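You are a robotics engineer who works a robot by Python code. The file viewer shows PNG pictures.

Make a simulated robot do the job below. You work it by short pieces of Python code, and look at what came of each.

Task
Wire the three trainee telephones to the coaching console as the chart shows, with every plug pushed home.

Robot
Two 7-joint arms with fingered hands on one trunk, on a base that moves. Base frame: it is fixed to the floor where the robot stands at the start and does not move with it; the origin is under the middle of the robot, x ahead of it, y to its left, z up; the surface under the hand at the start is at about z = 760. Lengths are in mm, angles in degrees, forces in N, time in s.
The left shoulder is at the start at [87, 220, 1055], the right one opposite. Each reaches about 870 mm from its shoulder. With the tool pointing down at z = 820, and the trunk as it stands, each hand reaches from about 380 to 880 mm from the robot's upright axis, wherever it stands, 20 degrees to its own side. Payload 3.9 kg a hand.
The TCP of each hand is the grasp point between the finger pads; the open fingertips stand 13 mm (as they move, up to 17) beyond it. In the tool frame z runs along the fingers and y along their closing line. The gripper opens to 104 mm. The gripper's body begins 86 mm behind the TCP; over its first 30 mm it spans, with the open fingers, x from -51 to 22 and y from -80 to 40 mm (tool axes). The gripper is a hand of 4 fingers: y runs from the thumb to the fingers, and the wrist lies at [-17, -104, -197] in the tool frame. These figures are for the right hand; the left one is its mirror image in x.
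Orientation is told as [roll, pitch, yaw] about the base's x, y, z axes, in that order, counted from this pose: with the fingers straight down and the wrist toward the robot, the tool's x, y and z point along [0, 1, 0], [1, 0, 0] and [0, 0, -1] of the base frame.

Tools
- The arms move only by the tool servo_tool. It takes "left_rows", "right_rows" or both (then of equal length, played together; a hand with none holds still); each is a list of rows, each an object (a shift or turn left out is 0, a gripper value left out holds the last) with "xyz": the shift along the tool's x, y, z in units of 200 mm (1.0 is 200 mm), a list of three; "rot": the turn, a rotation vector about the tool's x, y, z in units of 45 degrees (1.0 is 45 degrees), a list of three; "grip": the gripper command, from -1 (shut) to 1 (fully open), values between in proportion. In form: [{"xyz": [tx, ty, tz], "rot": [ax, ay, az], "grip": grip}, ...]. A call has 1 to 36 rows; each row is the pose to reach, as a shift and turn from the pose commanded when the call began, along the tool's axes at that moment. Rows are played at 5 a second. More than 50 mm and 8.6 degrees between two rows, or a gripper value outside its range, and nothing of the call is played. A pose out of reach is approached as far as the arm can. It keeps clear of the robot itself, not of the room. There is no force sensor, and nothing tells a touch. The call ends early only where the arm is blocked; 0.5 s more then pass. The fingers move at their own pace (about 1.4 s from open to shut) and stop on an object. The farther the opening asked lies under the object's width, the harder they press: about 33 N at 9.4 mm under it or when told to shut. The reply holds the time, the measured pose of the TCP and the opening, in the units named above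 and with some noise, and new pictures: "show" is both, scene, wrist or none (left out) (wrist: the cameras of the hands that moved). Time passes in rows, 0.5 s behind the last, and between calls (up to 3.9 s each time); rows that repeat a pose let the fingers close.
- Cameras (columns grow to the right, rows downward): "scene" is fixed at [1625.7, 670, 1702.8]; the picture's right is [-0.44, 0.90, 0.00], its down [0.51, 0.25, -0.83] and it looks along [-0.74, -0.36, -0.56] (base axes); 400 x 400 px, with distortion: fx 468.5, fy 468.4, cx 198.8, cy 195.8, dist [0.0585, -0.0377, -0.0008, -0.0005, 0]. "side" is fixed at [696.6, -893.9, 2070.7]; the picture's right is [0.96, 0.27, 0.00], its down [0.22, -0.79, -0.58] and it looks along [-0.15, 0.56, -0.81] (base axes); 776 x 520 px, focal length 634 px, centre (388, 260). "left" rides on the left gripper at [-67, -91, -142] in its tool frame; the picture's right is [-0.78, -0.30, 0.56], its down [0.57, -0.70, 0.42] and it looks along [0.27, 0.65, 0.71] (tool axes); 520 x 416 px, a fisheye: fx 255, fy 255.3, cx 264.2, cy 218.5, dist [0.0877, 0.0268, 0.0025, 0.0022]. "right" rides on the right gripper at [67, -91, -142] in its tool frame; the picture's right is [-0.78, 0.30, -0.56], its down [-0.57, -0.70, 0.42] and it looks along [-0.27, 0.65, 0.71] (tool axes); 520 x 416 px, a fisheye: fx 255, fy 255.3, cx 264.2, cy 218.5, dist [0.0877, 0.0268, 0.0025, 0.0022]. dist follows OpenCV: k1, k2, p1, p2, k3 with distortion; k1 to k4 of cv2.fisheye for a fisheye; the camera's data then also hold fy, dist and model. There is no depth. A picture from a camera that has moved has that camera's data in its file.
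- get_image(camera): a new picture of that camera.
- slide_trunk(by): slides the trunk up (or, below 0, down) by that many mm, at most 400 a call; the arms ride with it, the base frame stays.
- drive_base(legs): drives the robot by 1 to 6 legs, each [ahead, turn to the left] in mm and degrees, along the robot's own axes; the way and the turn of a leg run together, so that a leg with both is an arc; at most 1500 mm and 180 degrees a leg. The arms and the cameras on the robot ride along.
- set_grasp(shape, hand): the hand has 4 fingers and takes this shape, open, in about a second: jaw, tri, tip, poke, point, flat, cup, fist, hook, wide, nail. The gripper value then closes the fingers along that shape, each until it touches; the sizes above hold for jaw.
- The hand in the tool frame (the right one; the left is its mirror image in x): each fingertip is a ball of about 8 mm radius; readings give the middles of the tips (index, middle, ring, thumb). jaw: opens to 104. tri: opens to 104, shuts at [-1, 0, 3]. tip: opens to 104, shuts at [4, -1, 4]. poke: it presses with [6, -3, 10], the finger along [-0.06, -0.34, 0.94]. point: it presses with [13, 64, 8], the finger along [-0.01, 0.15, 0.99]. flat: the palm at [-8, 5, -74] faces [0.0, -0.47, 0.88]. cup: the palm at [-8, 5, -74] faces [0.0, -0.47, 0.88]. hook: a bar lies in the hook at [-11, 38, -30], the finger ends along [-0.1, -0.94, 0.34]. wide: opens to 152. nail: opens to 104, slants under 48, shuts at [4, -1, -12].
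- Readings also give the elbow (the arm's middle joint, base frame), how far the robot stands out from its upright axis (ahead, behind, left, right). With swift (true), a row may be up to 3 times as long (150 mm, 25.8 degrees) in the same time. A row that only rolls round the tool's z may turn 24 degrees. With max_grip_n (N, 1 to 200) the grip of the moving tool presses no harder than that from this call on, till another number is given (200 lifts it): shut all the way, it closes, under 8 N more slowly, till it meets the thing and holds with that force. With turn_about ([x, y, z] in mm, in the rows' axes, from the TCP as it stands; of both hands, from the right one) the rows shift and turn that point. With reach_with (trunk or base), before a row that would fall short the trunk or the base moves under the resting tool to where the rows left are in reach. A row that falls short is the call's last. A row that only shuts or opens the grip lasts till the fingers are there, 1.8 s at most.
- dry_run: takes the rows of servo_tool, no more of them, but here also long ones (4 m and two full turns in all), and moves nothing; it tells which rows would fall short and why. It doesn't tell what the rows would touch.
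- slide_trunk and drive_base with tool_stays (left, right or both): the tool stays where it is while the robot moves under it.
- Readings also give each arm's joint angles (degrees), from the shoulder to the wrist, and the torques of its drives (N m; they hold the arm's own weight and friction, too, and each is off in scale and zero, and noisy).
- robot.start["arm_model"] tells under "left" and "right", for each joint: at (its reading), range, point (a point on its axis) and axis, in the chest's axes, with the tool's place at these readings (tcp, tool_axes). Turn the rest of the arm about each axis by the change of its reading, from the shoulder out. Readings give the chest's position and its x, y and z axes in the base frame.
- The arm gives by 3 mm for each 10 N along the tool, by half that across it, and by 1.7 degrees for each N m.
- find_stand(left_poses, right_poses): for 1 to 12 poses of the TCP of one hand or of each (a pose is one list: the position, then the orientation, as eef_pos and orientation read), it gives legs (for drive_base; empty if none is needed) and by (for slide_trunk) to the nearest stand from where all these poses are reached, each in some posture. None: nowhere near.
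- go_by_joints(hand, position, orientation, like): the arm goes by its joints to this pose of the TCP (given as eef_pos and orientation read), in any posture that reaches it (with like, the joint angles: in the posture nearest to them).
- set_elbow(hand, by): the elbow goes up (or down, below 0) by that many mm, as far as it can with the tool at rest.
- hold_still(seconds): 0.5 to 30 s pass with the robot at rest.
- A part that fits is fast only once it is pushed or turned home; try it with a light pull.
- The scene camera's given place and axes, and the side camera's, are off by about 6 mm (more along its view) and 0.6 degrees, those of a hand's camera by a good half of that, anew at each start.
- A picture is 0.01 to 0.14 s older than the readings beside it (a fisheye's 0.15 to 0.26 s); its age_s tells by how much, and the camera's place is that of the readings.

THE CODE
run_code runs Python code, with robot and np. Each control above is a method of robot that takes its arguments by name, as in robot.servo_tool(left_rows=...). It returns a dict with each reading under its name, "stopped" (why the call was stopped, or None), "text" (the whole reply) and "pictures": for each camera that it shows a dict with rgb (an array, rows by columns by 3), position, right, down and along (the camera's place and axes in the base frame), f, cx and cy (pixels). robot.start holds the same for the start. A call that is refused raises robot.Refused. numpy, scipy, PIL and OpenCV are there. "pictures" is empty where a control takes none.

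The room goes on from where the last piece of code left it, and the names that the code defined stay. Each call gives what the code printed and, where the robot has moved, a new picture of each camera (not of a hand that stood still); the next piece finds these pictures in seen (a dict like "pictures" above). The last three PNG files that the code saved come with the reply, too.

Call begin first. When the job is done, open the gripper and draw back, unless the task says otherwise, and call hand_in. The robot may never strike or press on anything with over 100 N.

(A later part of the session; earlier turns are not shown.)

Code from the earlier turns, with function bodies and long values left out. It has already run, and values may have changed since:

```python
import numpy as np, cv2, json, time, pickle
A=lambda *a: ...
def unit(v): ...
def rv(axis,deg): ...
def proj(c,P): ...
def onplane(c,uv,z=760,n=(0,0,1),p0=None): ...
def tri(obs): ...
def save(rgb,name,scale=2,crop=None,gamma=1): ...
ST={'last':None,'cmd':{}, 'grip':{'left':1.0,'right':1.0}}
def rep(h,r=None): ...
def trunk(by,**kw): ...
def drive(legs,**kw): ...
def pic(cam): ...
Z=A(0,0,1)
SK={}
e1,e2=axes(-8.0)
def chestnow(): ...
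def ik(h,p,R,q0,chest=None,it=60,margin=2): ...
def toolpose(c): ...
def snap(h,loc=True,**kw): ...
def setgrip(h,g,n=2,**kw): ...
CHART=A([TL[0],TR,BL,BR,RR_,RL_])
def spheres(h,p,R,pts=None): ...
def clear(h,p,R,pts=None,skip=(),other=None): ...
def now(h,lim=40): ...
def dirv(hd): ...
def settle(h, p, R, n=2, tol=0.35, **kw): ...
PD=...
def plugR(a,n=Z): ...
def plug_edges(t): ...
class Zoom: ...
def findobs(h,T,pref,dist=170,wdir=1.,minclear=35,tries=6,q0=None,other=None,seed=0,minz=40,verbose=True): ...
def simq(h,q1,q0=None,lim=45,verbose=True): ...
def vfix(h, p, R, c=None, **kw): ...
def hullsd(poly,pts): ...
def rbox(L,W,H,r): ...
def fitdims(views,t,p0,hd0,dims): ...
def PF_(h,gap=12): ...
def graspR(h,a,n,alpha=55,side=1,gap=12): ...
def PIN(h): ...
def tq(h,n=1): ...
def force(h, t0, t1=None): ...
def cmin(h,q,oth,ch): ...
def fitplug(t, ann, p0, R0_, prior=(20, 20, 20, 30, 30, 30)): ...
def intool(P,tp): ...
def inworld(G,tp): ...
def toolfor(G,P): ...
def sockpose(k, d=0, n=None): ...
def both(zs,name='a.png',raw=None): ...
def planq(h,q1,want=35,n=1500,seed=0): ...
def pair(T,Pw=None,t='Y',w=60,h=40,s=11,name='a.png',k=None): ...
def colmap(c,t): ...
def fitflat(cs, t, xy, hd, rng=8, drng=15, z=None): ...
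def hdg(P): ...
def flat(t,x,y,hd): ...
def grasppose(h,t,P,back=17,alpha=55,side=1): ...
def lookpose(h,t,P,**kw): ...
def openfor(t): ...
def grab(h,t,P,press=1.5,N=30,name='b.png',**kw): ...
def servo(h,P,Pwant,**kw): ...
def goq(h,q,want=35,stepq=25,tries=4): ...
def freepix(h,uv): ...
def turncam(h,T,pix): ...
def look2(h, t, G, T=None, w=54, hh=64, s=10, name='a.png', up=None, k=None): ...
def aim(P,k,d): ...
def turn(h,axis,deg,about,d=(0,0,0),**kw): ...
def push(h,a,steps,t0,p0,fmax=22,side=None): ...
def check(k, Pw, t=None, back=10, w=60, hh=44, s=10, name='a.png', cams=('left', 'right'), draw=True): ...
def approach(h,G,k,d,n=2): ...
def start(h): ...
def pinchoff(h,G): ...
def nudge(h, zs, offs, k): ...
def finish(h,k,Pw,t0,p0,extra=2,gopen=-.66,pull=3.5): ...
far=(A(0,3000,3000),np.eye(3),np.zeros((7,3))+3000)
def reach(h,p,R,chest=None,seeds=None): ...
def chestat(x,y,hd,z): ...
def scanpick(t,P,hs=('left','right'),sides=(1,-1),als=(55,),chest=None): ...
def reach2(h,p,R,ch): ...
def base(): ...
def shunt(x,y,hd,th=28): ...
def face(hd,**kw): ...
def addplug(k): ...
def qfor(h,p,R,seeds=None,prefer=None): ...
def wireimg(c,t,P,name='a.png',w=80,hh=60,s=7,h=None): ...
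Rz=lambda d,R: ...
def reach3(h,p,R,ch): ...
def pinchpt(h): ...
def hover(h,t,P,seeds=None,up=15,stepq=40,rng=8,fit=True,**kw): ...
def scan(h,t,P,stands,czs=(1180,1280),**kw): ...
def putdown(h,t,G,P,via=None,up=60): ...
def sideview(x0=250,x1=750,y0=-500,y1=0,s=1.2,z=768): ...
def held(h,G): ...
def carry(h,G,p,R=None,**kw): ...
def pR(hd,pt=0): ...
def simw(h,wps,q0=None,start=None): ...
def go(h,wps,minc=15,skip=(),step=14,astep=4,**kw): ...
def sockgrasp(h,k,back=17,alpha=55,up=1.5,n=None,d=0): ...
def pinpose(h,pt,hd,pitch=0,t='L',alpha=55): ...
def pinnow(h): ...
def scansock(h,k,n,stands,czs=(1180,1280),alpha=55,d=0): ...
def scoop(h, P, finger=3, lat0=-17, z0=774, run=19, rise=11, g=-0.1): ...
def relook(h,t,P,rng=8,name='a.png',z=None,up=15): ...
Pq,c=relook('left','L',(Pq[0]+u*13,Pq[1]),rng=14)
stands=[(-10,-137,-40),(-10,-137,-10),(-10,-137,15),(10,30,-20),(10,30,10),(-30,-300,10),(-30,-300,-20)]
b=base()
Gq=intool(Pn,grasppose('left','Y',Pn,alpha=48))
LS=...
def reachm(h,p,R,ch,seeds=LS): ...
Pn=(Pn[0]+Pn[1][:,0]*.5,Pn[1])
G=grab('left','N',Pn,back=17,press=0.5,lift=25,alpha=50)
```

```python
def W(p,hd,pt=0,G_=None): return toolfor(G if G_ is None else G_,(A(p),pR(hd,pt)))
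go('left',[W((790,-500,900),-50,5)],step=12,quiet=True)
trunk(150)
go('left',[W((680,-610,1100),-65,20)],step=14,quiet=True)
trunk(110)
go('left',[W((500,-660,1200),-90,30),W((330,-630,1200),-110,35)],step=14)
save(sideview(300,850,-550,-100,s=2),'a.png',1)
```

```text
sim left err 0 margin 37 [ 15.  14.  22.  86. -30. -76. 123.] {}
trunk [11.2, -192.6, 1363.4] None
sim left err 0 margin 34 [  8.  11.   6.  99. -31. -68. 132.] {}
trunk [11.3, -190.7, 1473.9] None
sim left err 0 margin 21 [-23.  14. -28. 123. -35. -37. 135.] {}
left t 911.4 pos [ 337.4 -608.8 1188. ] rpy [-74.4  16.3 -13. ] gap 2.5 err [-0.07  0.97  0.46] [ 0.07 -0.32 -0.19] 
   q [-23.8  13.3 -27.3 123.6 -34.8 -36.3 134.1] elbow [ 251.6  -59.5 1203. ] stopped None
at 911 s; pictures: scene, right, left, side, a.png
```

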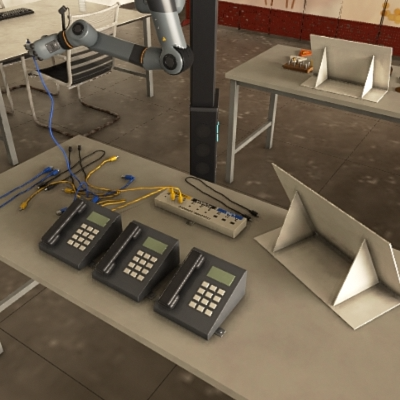

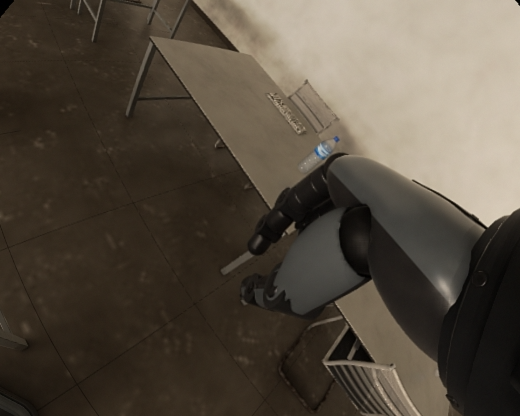

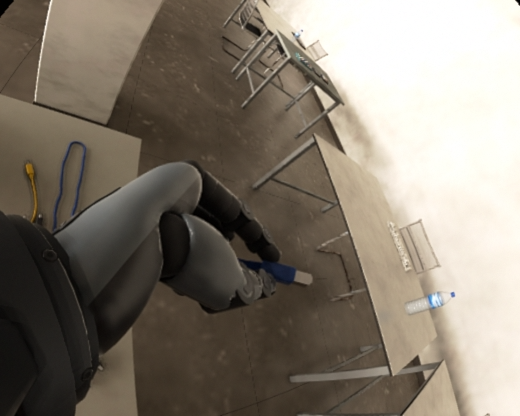

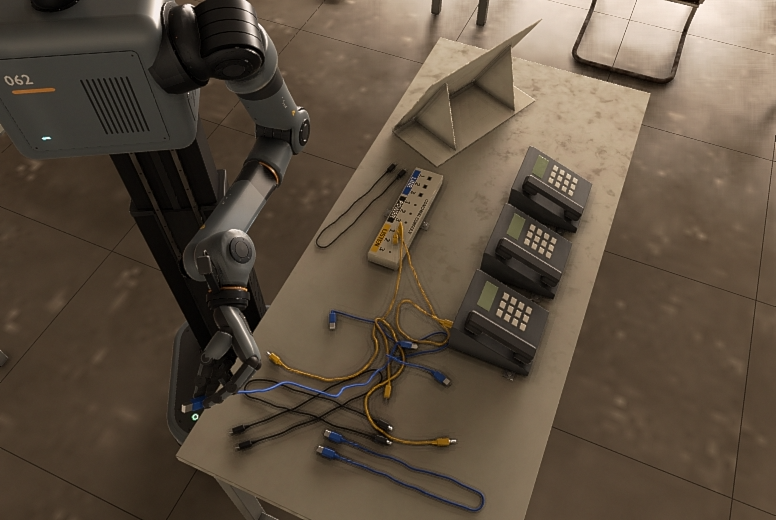

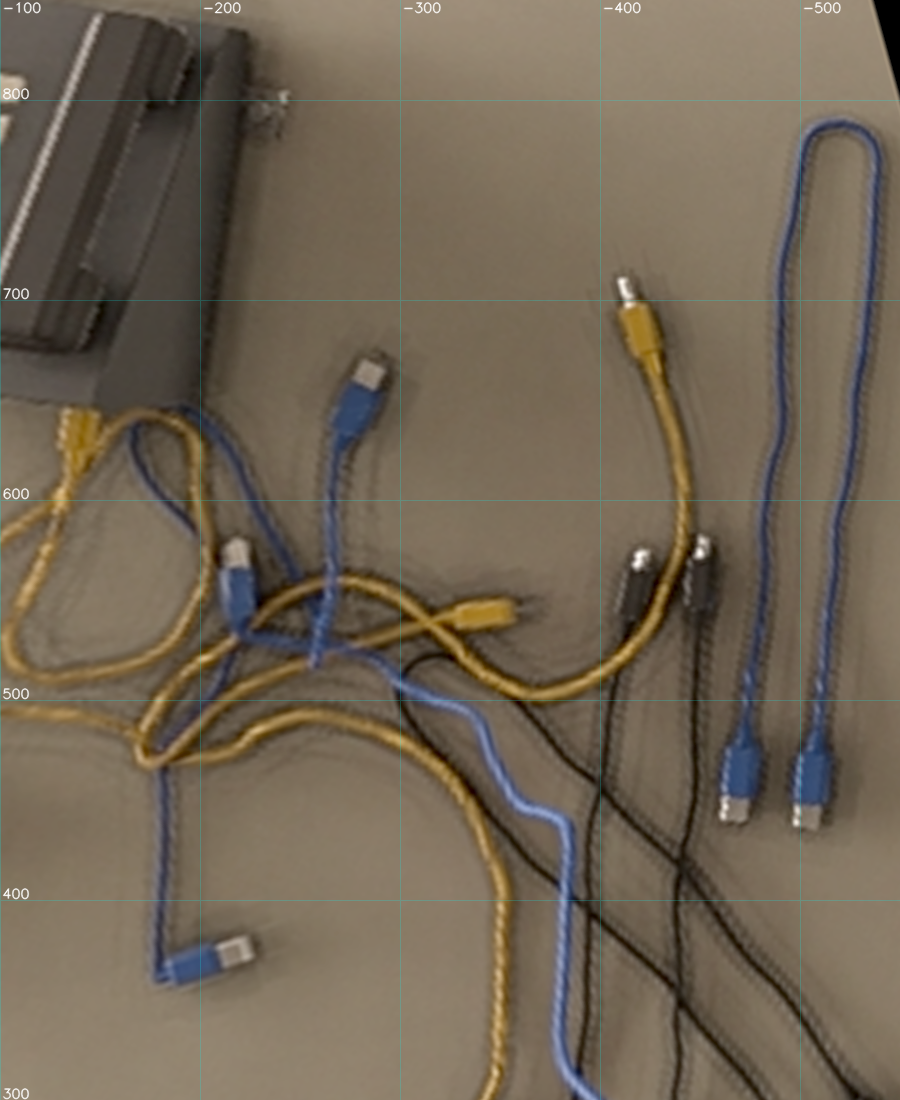

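```python
drive([[-200,0]],tool_stays='left')
ims=[]
for p in ((170,-560,1130),(110,-570,1135),(70,-585,1145)):
    go('left',[W(p,-125,35)],step=10,quiet=True); ims.append(sideview(400,700,-420,-120,s=2.1))
save(np.hstack(ims),'a.png',1); rep('left')
```

```text
base [-63.5, -0.2, -67.7] None
sim left err 0 margin 31 [ -3.   8. -32.  95. -29. -25. 132.] {}
sim left err 0 margin 25 [ -2.   2. -36.  91. -40. -28. 139.] {}
sim left err 0 margin 22 [  1.  -1. -39.  88. -45. -31. 144.] {}
left t 923.5 pos [  83.3 -565.2 1131.8] rpy [-74.4  16.6 -27.7] gap 1.5 err [ 0.85  2.19 -0.74] [ 0.13 -0.06  0.11] 
   q [  0.2  -0.7 -39.4  88.9 -45.5 -31.5 144.4] elbow [ 156.   -12.5 1188.5] stopped None
at 923 s; pictures: scene, right, left, side, a.png
```

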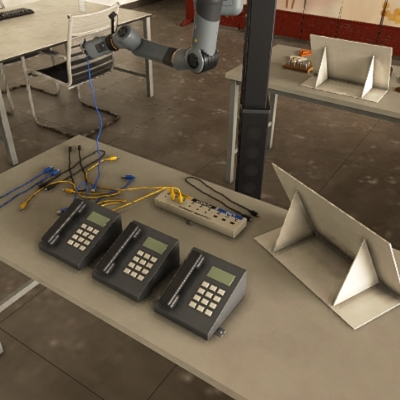

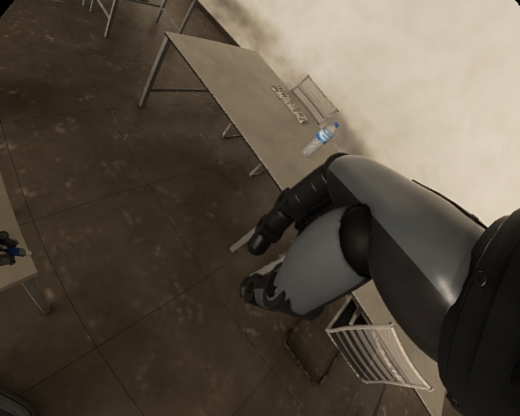

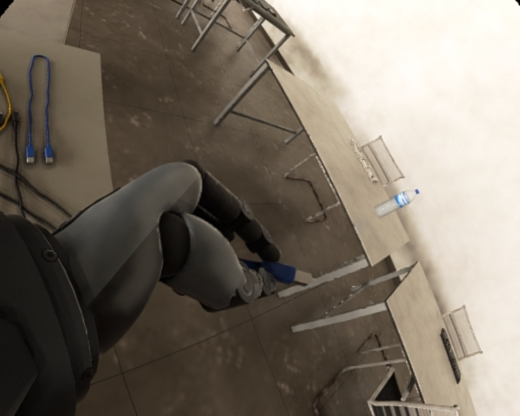

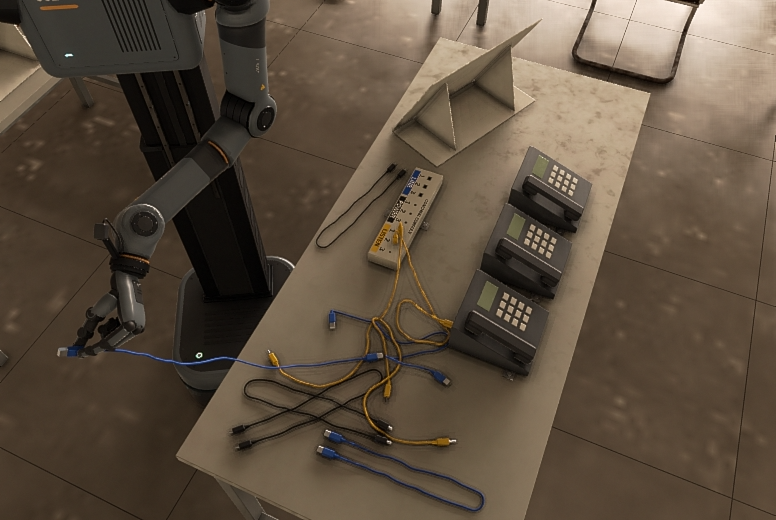

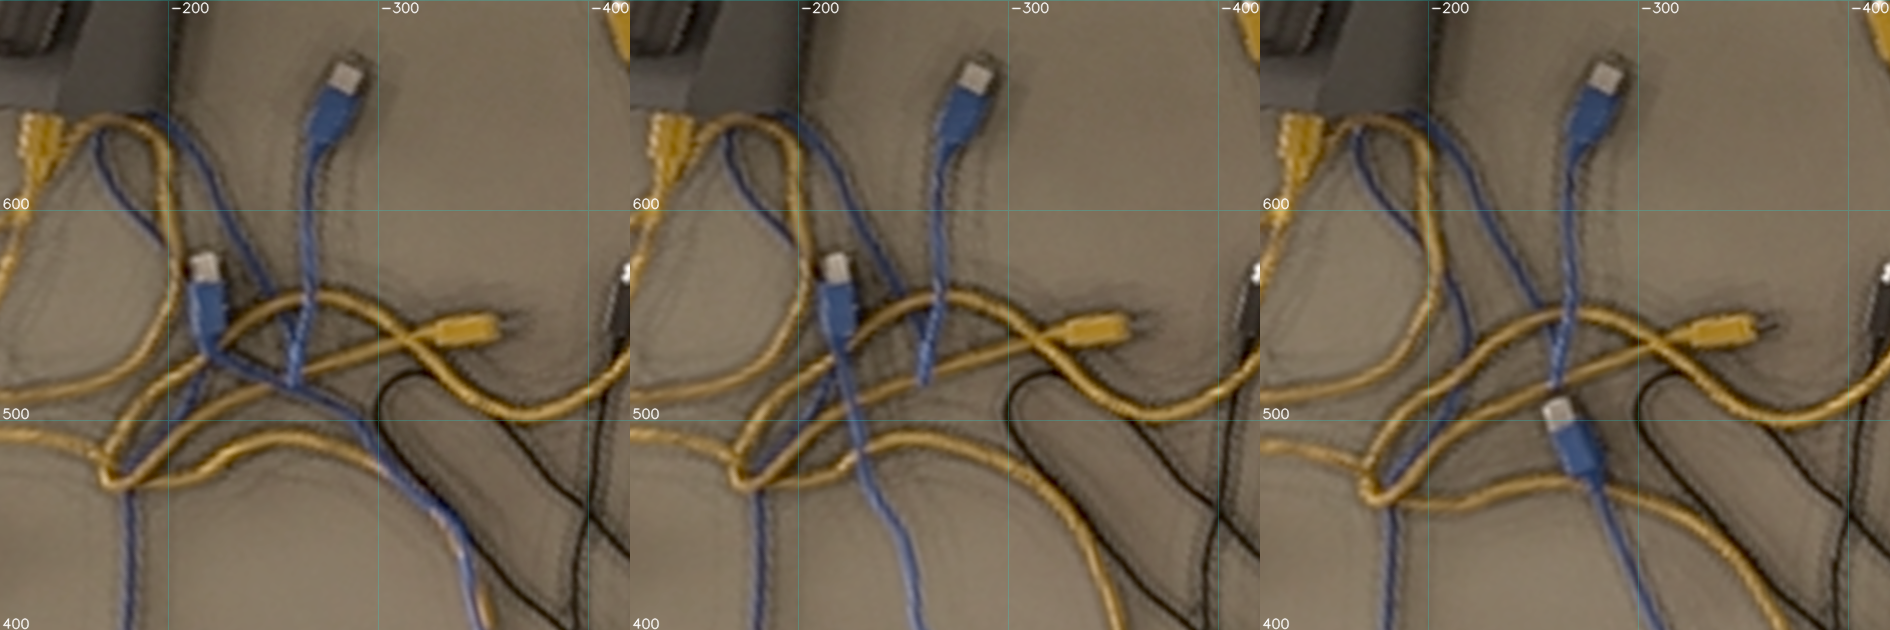

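```python
go('left',[W((200,-500,1290),-110,42)],step=14,quiet=True)
drive([[-130,0]],tool_stays='left')
for p in ((350,-380,1385),(480,-300,1420),(490,-300,1540)):
    print(p,[(hd,pt,reachm('left',*W(p,hd,pt),chestnow())[0]) for hd in (-90,-60) for pt in (40,55,70)])
```

```text
sim left err 0 margin 21 [-10.   8. -35. 123. -39. -48. 139.] {}
base [-113.2, 121.4, -67.7] None
(350, -380, 1385) [(-90, 40, 20), (-90, 55, 25), (-90, 70, 7), (-60, 40, 20), (-60, 55, 2), (-60, 70, -1)]
(480, -300, 1420) [(-90, 40, 15), (-90, 55, 19), (-90, 70, 26), (-60, 40, 26), (-60, 55, 18), (-60, 70, -1)]
(490, -300, 1540) [(-90, 40, 17), (-90, 55, 16), (-90, 70, 19), (-60, 40, 23), (-60, 55, 26), (-60, 70, 17)]
at 931 s; pictures: scene, right, left, side
```

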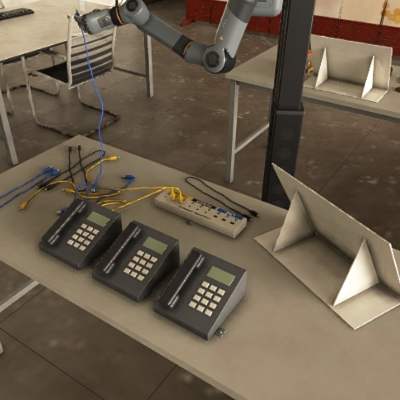

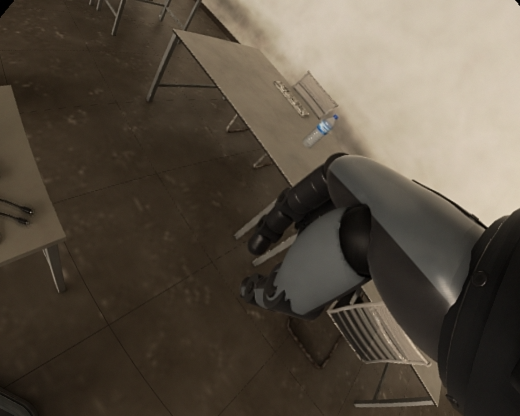

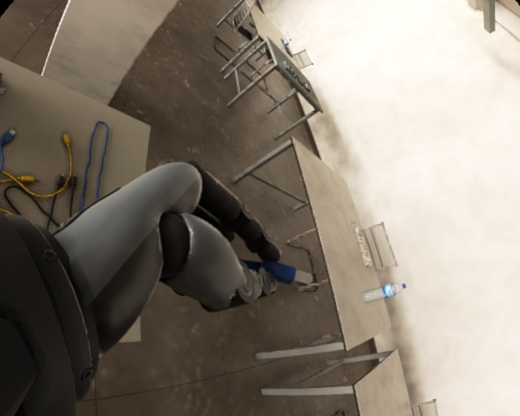

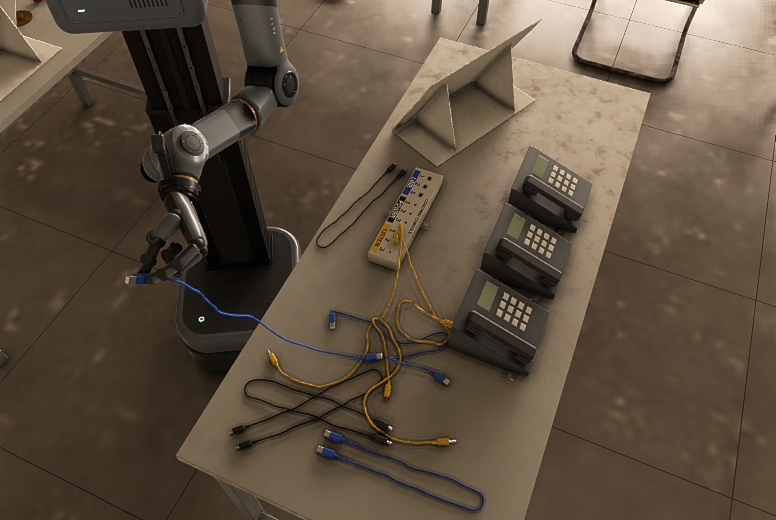

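```python
go('left',[W((350,-390,1390),-90,50),W((480,-310,1430),-80,60),W((500,-310,1550),-70,62)],step=12)
robot.hold_still(seconds=2)
s=pic('scene'); save(s['rgb'],'a.png',3,crop=(0,0,260,260),gamma=.7)
```

```text
sim left err 0 margin 23 [ 23.  10.   9. 119. -34. -62. 138.] {}
left t 940.7 pos [ 495.6 -293.8 1529. ] rpy [-102.8   18.    18.7] gap 1.5 err [ 0.15  3.42 -0.11] [0.01 0.03 0.11] 
   q [ 20.7  18.6   5.7 119.3 -31.  -65.5 145.2] elbow [ 245.9   43.2 1231.5] stopped None
at 943 s; pictures: scene, left, side, a.png
```

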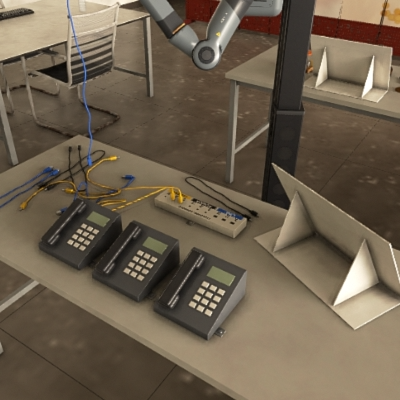

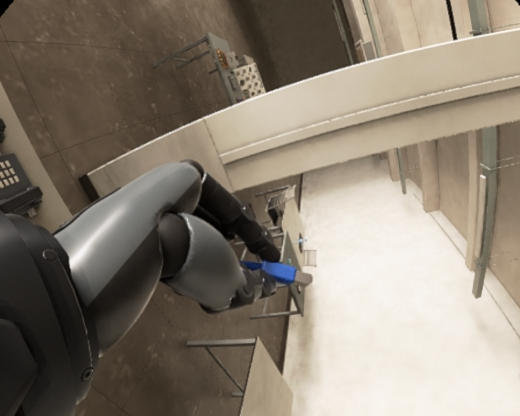

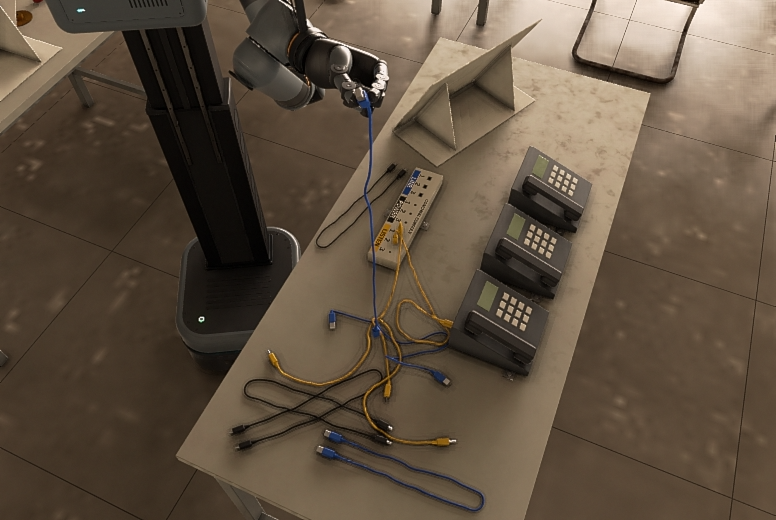

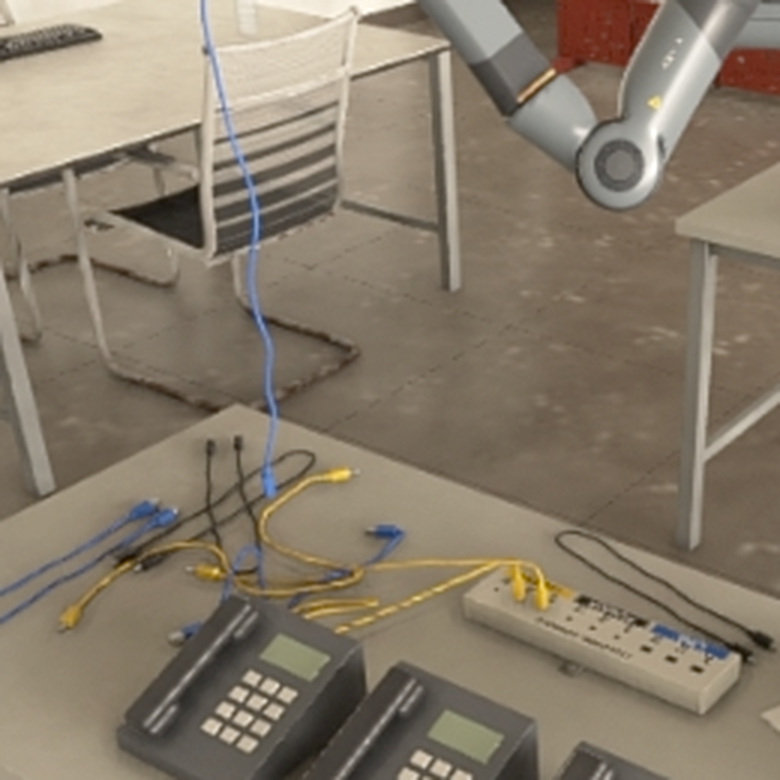

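```python
sc_=pic('scene'); sd_=pic('side'); ptip,e=tri([(sc_,(89.8,166)),(sd_,(377,334))]); print(ptip,e,held('left',G)[0])
face(-40)
ST['last']=robot.hold_still(seconds=1.5); print(held('left',G)[0],hdg(held('left',G)))
```

```text
[ 512.29 -277.67  872.7 ] [4.49, 7.27] [ 500. -310. 1550.]
base [-116.2, 121.3, -40.5] None
[ 628.95   29.74 1549.76] -41.899301283519236
at 947 s; pictures: scene, right, left, side
```

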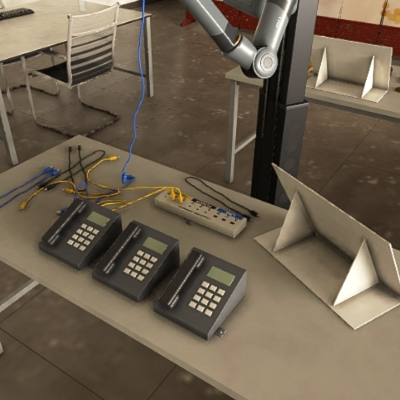

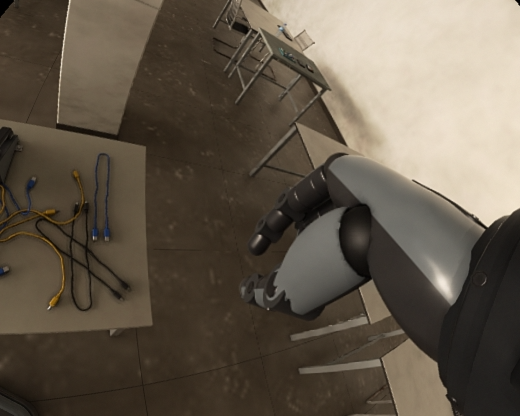

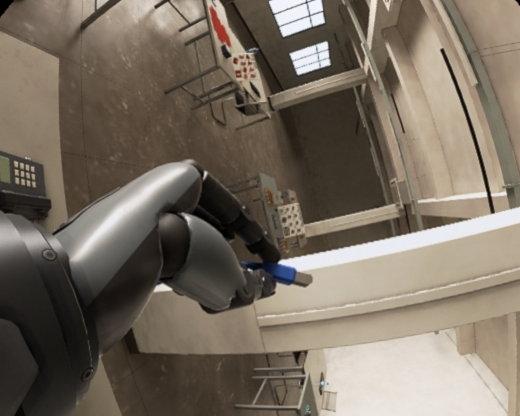

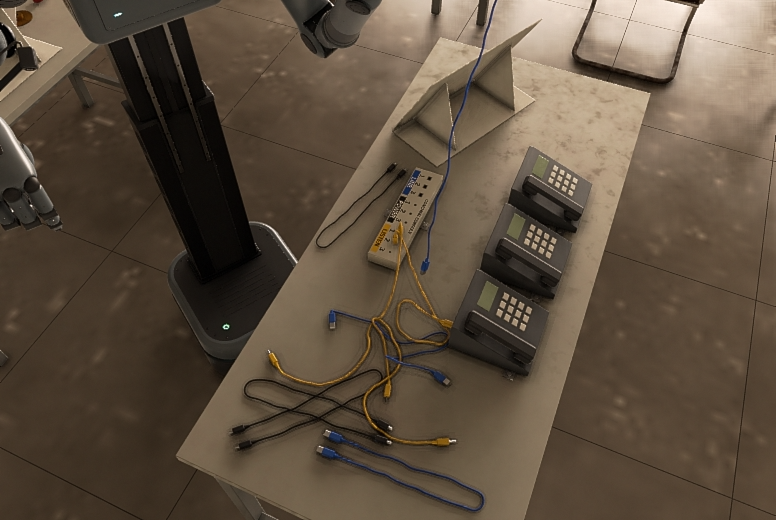

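```python
def hangtip(guess,t='L'):
    obs=[]
    for cam in ('scene','side'):
        cc=pic(cam); m=colmap(cc,t)>.6; uv=proj(cc,guess); ys,xs=np.where(m); k=np.hypot(xs-uv[0],ys-uv[1])<28
        d=proj(cc,A(guess)-Z*10)-uv; d=unit(d); s_=(xs[k]-uv[0])*d[0]+(ys[k]-uv[1])*d[1]; j=s_>s_.max()-3
        obs.append((cc,(xs[k][j].mean(),ys[k][j].mean())))
    return tri(obs)
for i in range(4):
    ST['last']=robot.hold_still(seconds=1.1)
    sd_=pic('side'); m=colmap(sd_,'L')>.6; m[:235]=0; m[290:]=0; m[:,:410]=0; m[:,470:]=0; ys,xs=np.where(m); j=ys>ys.max()-3
    print(xs[j].mean(),ys[j].mean(),onplane(sd_,(xs[j].mean(),ys[j].mean()),z=880))
```

```text
Traceback (most recent call last):
  File "code145", line 10, in <module>
    sd_=pic('side'); m=colmap(sd_,'L')>.6; m[:235]=0; m[290:]=0; m[:,:410]=0; m[:,470:]=0; ys,xs=np.where(m); j=ys>ys.max()-3
                                                                                                                   ~~~~~~^^
ValueError: zero-size array to reduction operation maximum which has no identity
at 952 s; pictures: scene, side
```

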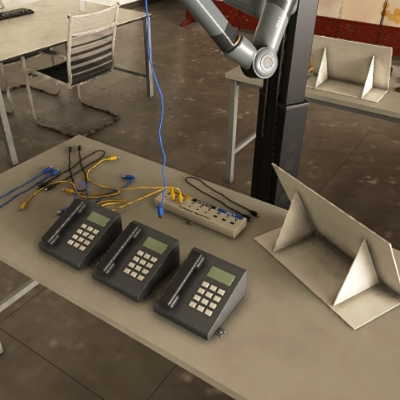

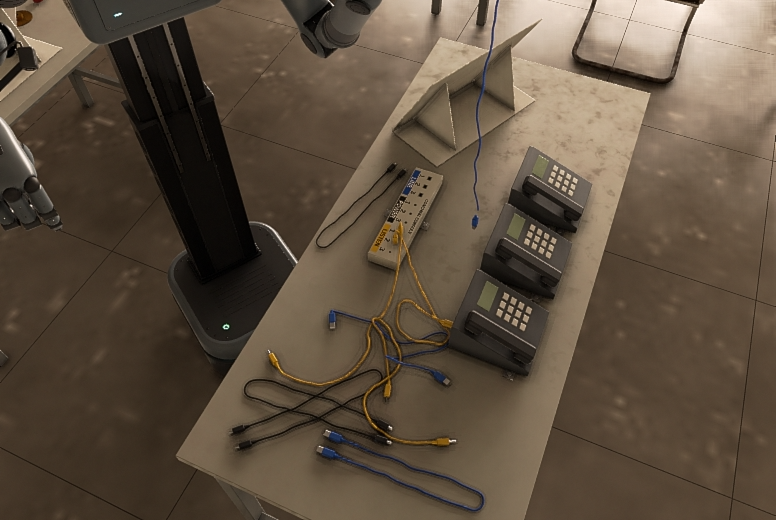

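```python
def swing(box,n=5,t='L',z=880):
    o=[]
    for i in range(n):
        ST['last']=robot.hold_still(seconds=.5); sd_=pic('side'); m=colmap(sd_,t)>.55; mm=np.zeros_like(m); mm[box[1]:box[3],box[0]:box[2]]=m[box[1]:box[3],box[0]:box[2]]
        ys,xs=np.where(mm)
        if len(ys): j=ys>ys.max()-3; o.append(onplane(sd_,(xs[j].mean(),ys[j].mean()),z=z)[:2])
    o=A(o); print(ST['last']['t'],'mean',o.mean(0),'range',np.ptp(o,axis=0)); return o
ST['last']=robot.hold_still(seconds=20); o=swing((415,200,500,290))
ST['last']=robot.hold_still(seconds=20); o=swing((415,200,500,290))
```

```text
978.0 mean [618.94  51.42] range [0. 0.]
1000.7 mean [618.94  51.42] range [0. 0.]
at 1001 s; pictures: scene, side
```

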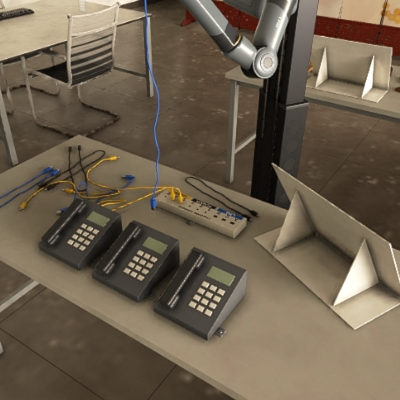

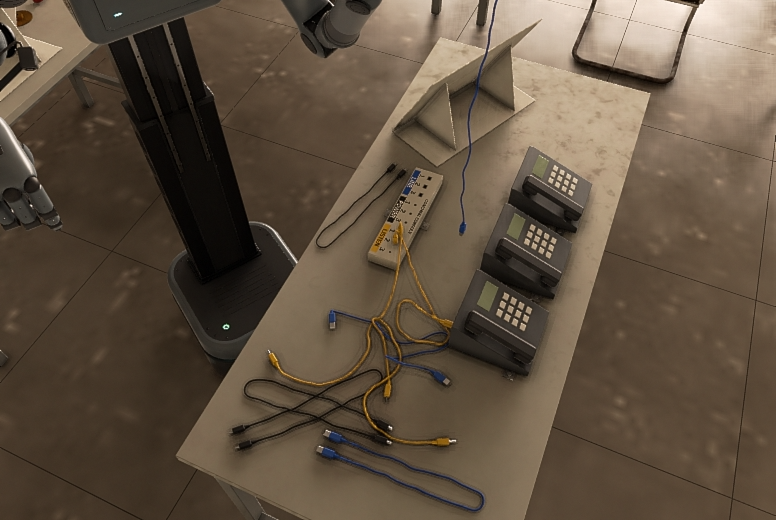

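```python
print(np.round(CHART))
go('left',[W((622,0,1500),-42,60),W((620,-5,1448),-42,58)],step=5,quiet=True)
go('left',[W((622,50,1420),-42,55),W((632,150,1335),-42,48),W((640,250,1225),-45,35)],step=10)
save(sideview(400,800,-150,400,s=2),'a.png',1)
```

```text
[[ 687.  709. 1028.]
 [ 458.  365. 1028.]
 [ 568.  795.  764.]
 [ 335.  444.  764.]
 [ 497.  337.  763.]
 [ 724.  693.  763.]]
sim left err 0 margin 24 [ 13.   4.   3. 114. -45. -54. 148.] {}
sim left err 0 margin 23 [-21.  19.  23. 113.  -3. -36. 126.] {}
left t 1014.2 pos [ 626.4  263.6 1211.6] rpy [-74.7  16.4  52.1] gap 1.3 err [ 1.58 -1.72 -0.94] [ 0.06 -0.24 -0.  ] 
   q [-26.2  28.2  17.6 111.6  -9.6 -34.3 142.6] elbow [  88.5  420.6 1242. ] stopped None
at 1014 s; pictures: scene, left, side, a.png
```

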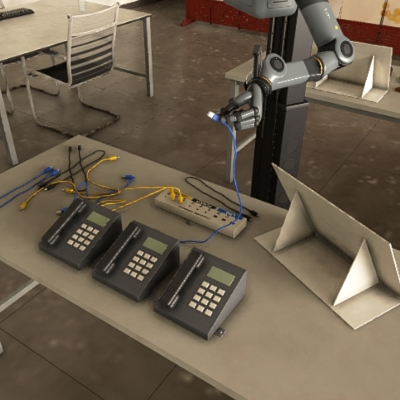

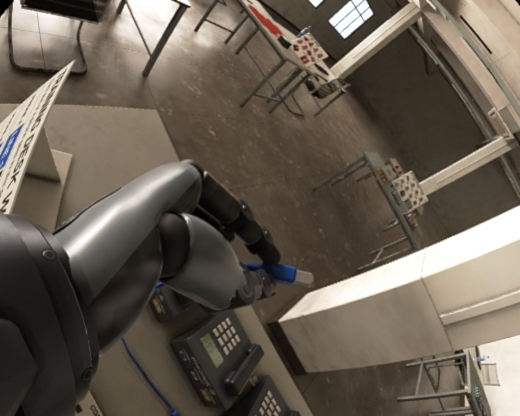

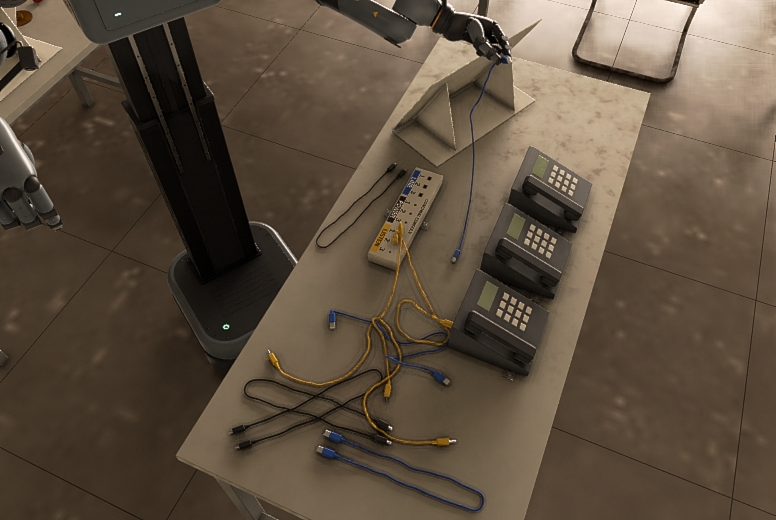

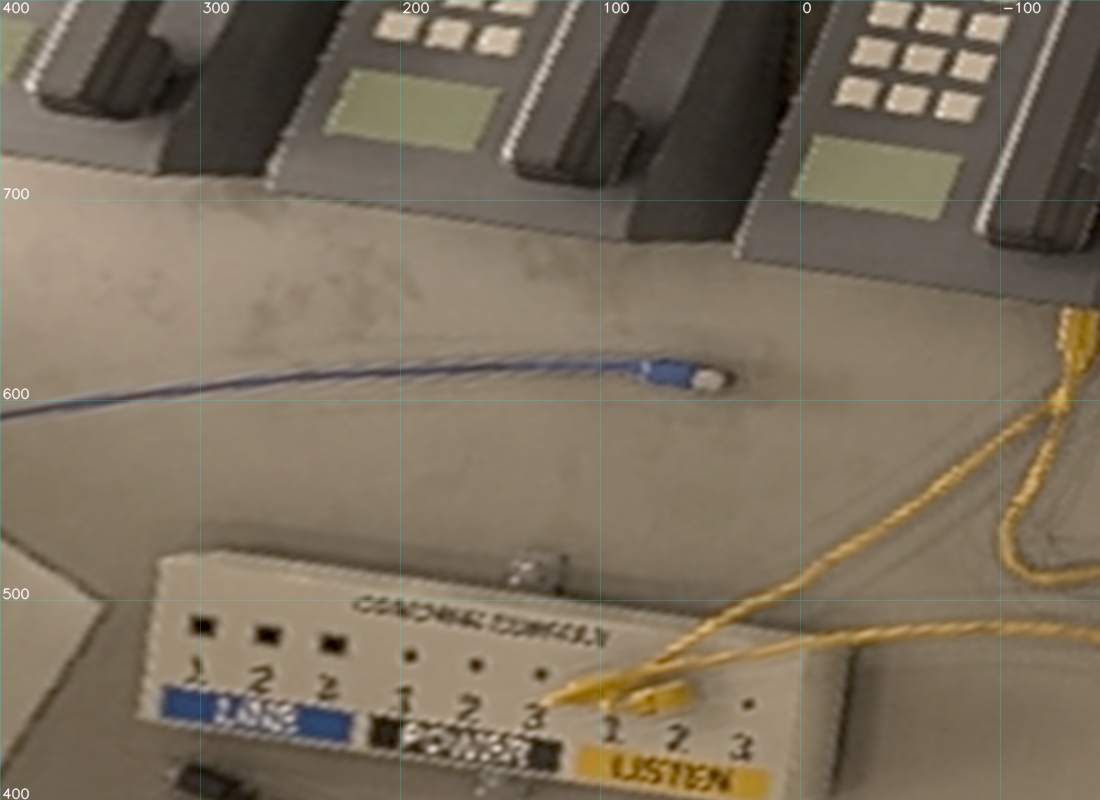

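```python
go('left',[W((660,230,1130),-50,10)],step=12,quiet=True)
drive([[165,0],[0,42]],tool_stays='left'); rep('left'); now('left',80)
c=snap('left'); P=inworld(G,toolpose(c)); z=wireimg(c,'N',P,w=64,hh=48,s=10)
```

```text
sim left err 0 margin 34 [-17.  35.  12. 103.   2. -52. 121.] {'chart': (29, 'hand17')}
base [12.5, 11.3, 1.4] None
left t 1026.5 pos [ 646.3  244.4 1126. ] rpy [-49.2  12.1  53.1] gap 1.4 err [0. 0. 0.] [0. 0. 0.] 
   q [  8.9  37.3 -28.6 103.1   3.8 -51.  118.7] elbow [ 146.4  399.7 1246.4] stopped None
left clear {'chart': (44, 'hand17')}
loc left ['KL1'] shift [-0.42 -0.32  0.03] [-0.09 -0.02 -0.02] rms 0.01
at 1027 s; pictures: scene, right, left, side, a.png
```

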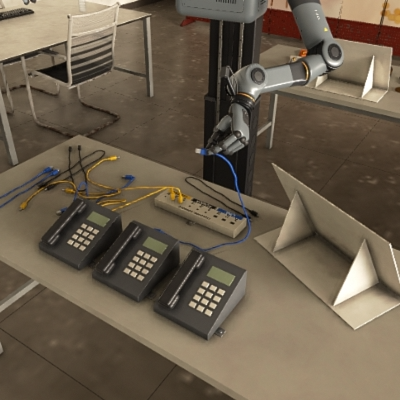

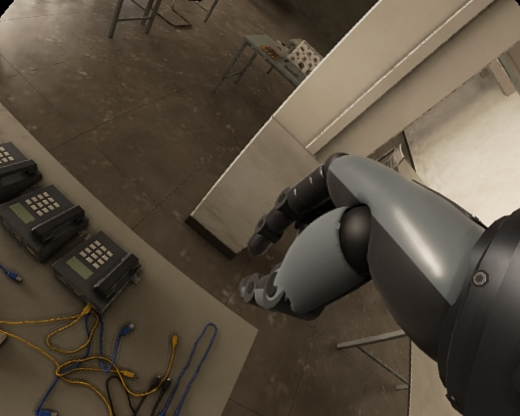

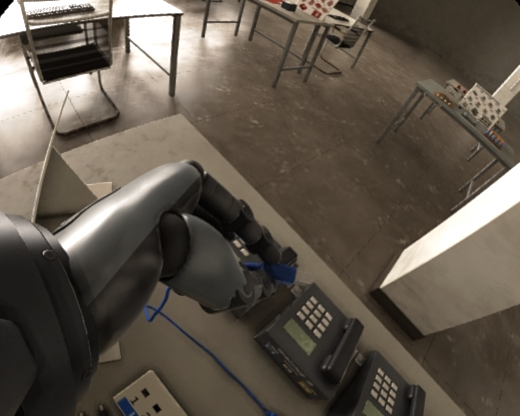

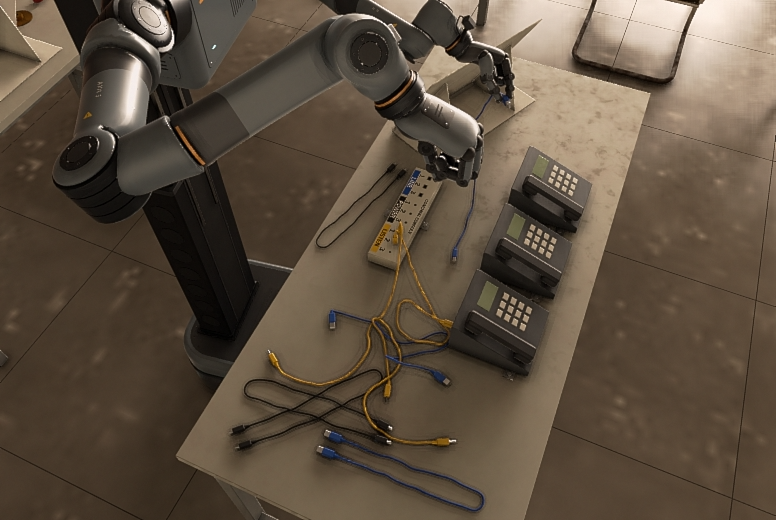

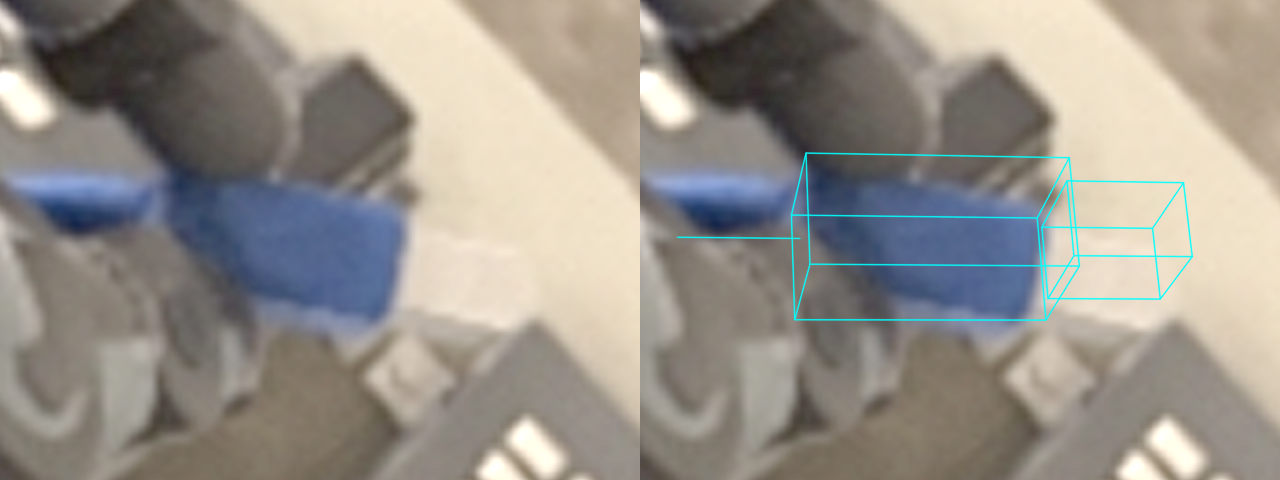

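```python
trunk(-150,tool_stays='left')
wps=[W((620,220,1070),-70,-30),W((540,240,980),-90,-70),toolfor(G,sockpose('KL1',70,n=-e2))]
go('left',wps,step=12)
T=SK['KL1']+Z*30
for pref in ((.8,.1,.55),(-.7,.5,.5),(.6,-.6,.5)):
    q=findobs('right',T,pref,dist=170,minclear=30)
```

```text
trunk [14.1, 11.8, 1328.2] None
sim left err 0 margin 13 [  35.   45.  -90.  100.  -17. -102.   80.] {'chart': (33, 'fore')}
left t 1037.7 pos [493.6 257.3 887.1] rpy [ 48.2 -15.    1.7] gap 0.8 err [ 0.96 -0.44 -2.01] [ 0.1   0.16 -0.15] 
   q [  33.5   44.6  -88.4  100.1  -18.5 -101.1   78.4] elbow [ 239.2  407.6 1147.9] stopped None
obs right cost 5.7 q [ 47.  -5. -54.  49.  25. -53.  59.] cam [ 551.  196. 1031.] d 224 dir [ 0.26 -0.29  0.92] pix [ 84. 343.] {'phoneA': (41, 'hand3'), 'phoneB': (34, 'hand11'), 'hsB': (41, 'hand14'), 'other': (40, 'hand18/hand14')}
obs right cost 12.7 q [ 32.  11. -60.  96.  -9. -47.  45.] cam [ 402.  167. 1120.] d 323 dir [-0.28 -0.29  0.92] pix [ 64. 354.] {'other': (38, 'hand18/fore')}
obs right cost 2.4 q [ 44.  -2. -42.  41.  83. -42.  12.] cam [554. 102. 998.] d 242 dir [ 0.25 -0.65  0.72] pix [182. 306.] {'console': (47, 'hand5'), 'phoneB': (44, 'hand14'), 'plugKY2': (35, 'hand16'), 'plugKY1': (35, 'hand16')}
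at 1038 s; pictures: scene, right, left, side
```

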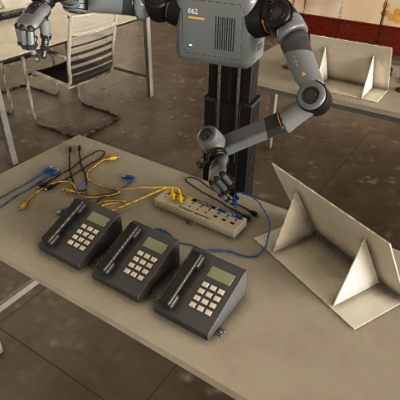

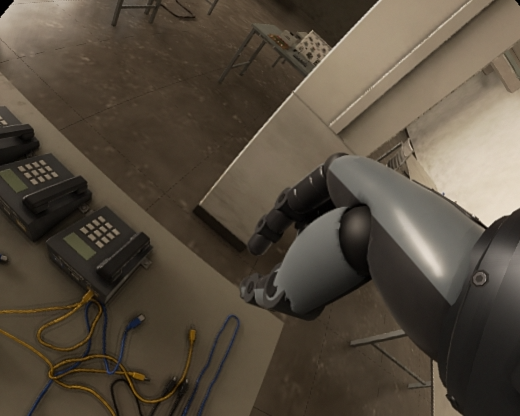

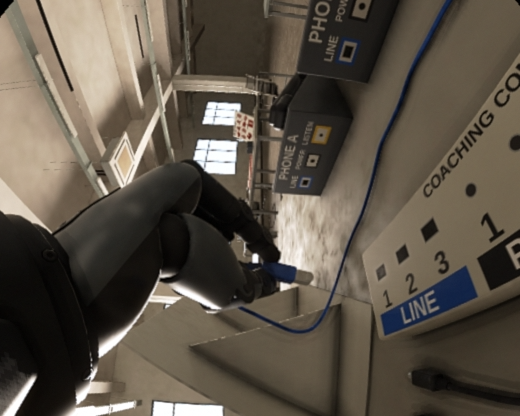

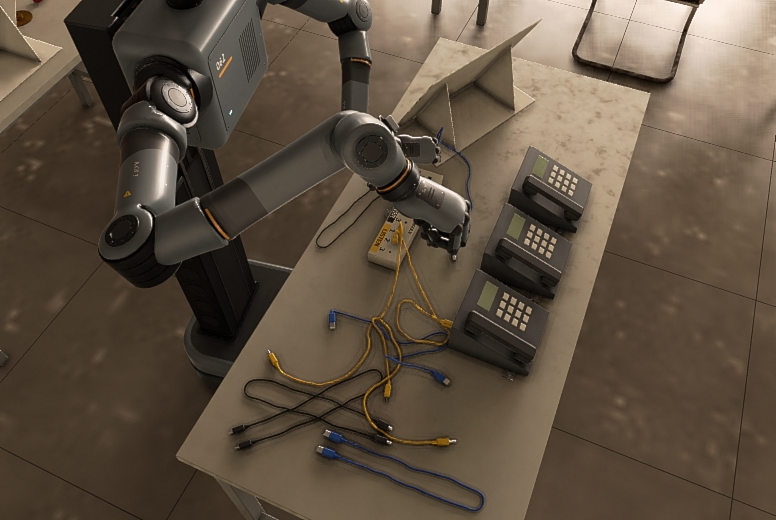

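```python
import copy
def tryobs(h,pose,T,prefs,chests,dist=170,minclear=28,minz=25):
    # h works at pose; the other hand observes
    o='left' if h=='right' else 'right'; keep=ST['last']; out=[]
    try:
        for chs in chests:
            r=dict(keep); r['chest position']=[chs[0],chs[1],chs[3]]; r['chest axes']=rv(Z,chs[2]).T.tolist(); ST['last']=r
            q,e,m,pts=ik(h,*pose,keep[h+'_joint angles'],it=60)
            print('chest',chs,'worker err %.0f margin %.0f'%(e,m),np.round(q))
            if e>2: continue
            for pref in prefs: out.append((chs,findobs(o,T,pref,dist=dist,minclear=minclear,minz=minz,other=(*pose,pts),wdir=1.3)))
    finally: ST['last']=keep
    return out
b=base(); pf=toolfor(G,sockpose('KL1',25,n=-e2))
out=tryobs('left',pf,SK['KL1']+Z*20,[(-.85,.35,.35),(.85,-.2,.45)],[(b[0],b[1],0,1200),(b[0],b[1],25,1200),(b[0],b[1],25,1320)])
c=snap('left'); P=inworld(G,toolpose(c)); z=wireimg(c,'N',P,w=64,hh=48,s=10)
```

```text
chest (np.float64(12.5), np.float64(11.3), 0, 1200) worker err 0 margin 26 [  0.  27. -45. 108. -50. -89.  40.]
obs right cost 24.3 q [ 24.  40. -57. 121.  15. -35.  37.] cam [ 362.    8. 1001.] d 340 dir [-0.38 -0.74  0.55] pix [148. 213.] {'plugKY2': (34, 'hand5'), 'plugKY1': (33, 'hand5'), 'other': (37, 'hand18/hand17')}
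obs right cost 6.7 q [ 49.   3. -54.  73.  32. -91.  92.] cam [573. 179. 995.] d 214 dir [ 0.38 -0.38  0.85] pix [ 68. 350.] {'console': (32, 'hand5'), 'plugKY2': (43, 'hand14'), 'plugKY1': (41, 'hand12'), 'other': (47, 'hand7/hand4')}
chest (np.float64(12.5), np.float64(11.3), 25, 1200) worker err 0 margin 27 [ 28.  17. -70.  92. -38. -88.  44.]
obs right cost 9.6 q [ 55.  26. -68.  91.  14. -69.  42.] cam [430. 287. 994.] d 192 dir [-0.33  0.14  0.93] pix [ 74. 346.] {'chart': (47, 'hand16'), 'other': (38, 'hand7/hand11')}
obs right cost 4.3 q [ 37.  43. -43.  85.  86. -78.  74.] cam [633. 135. 975.] d 247 dir [ 0.57 -0.51  0.65] pix [133. 251.] {'console': (32, 'hand0'), 'phoneB': (34, 'hand14'), 'hsB': (31, 'hand16'), 'phoneC': (45, 'hand16'), 'plugKY1': (41, 'hand12'), 'table': (30, 'hand11')}
chest (np.float64(12.5), np.float64(11.3), 25, 1320) worker err 0 margin 34 [ 32.  13. -83.  70. -35. -81.  65.]
obs right cost 9.6 q [ 36.  17. -63.  81. -12. -56.  40.] cam [ 407.  273. 1003.] d 207 dir [-0.41  0.06  0.91] pix [ 74. 346.] {'chart': (47, 'hand16'), 'other': (38, 'hand6/hand11')}
obs right cost 6.1 q [ 31.  22. -44.  80.  30. -95.  99.] cam [ 593.  203. 1007.] d 224 dir [ 0.44 -0.25  0.86] pix [ 71. 347.] {'console': (49, 'hand5'), 'plugKY2': (49, 'hand14'), 'plugKY1': (42, 'hand12'), 'other': (42, 'hand7/hand4')}
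loc left ['KL1', 'KL2', 'KL3', 'KP1', 'AL', 'AP', 'AY', 'BL'] shift [-0.27 -0.64  0.45] [-0.07  0.07  0.01] rms 0.05
at 1038 s; pictures: scene, side, a.png
```

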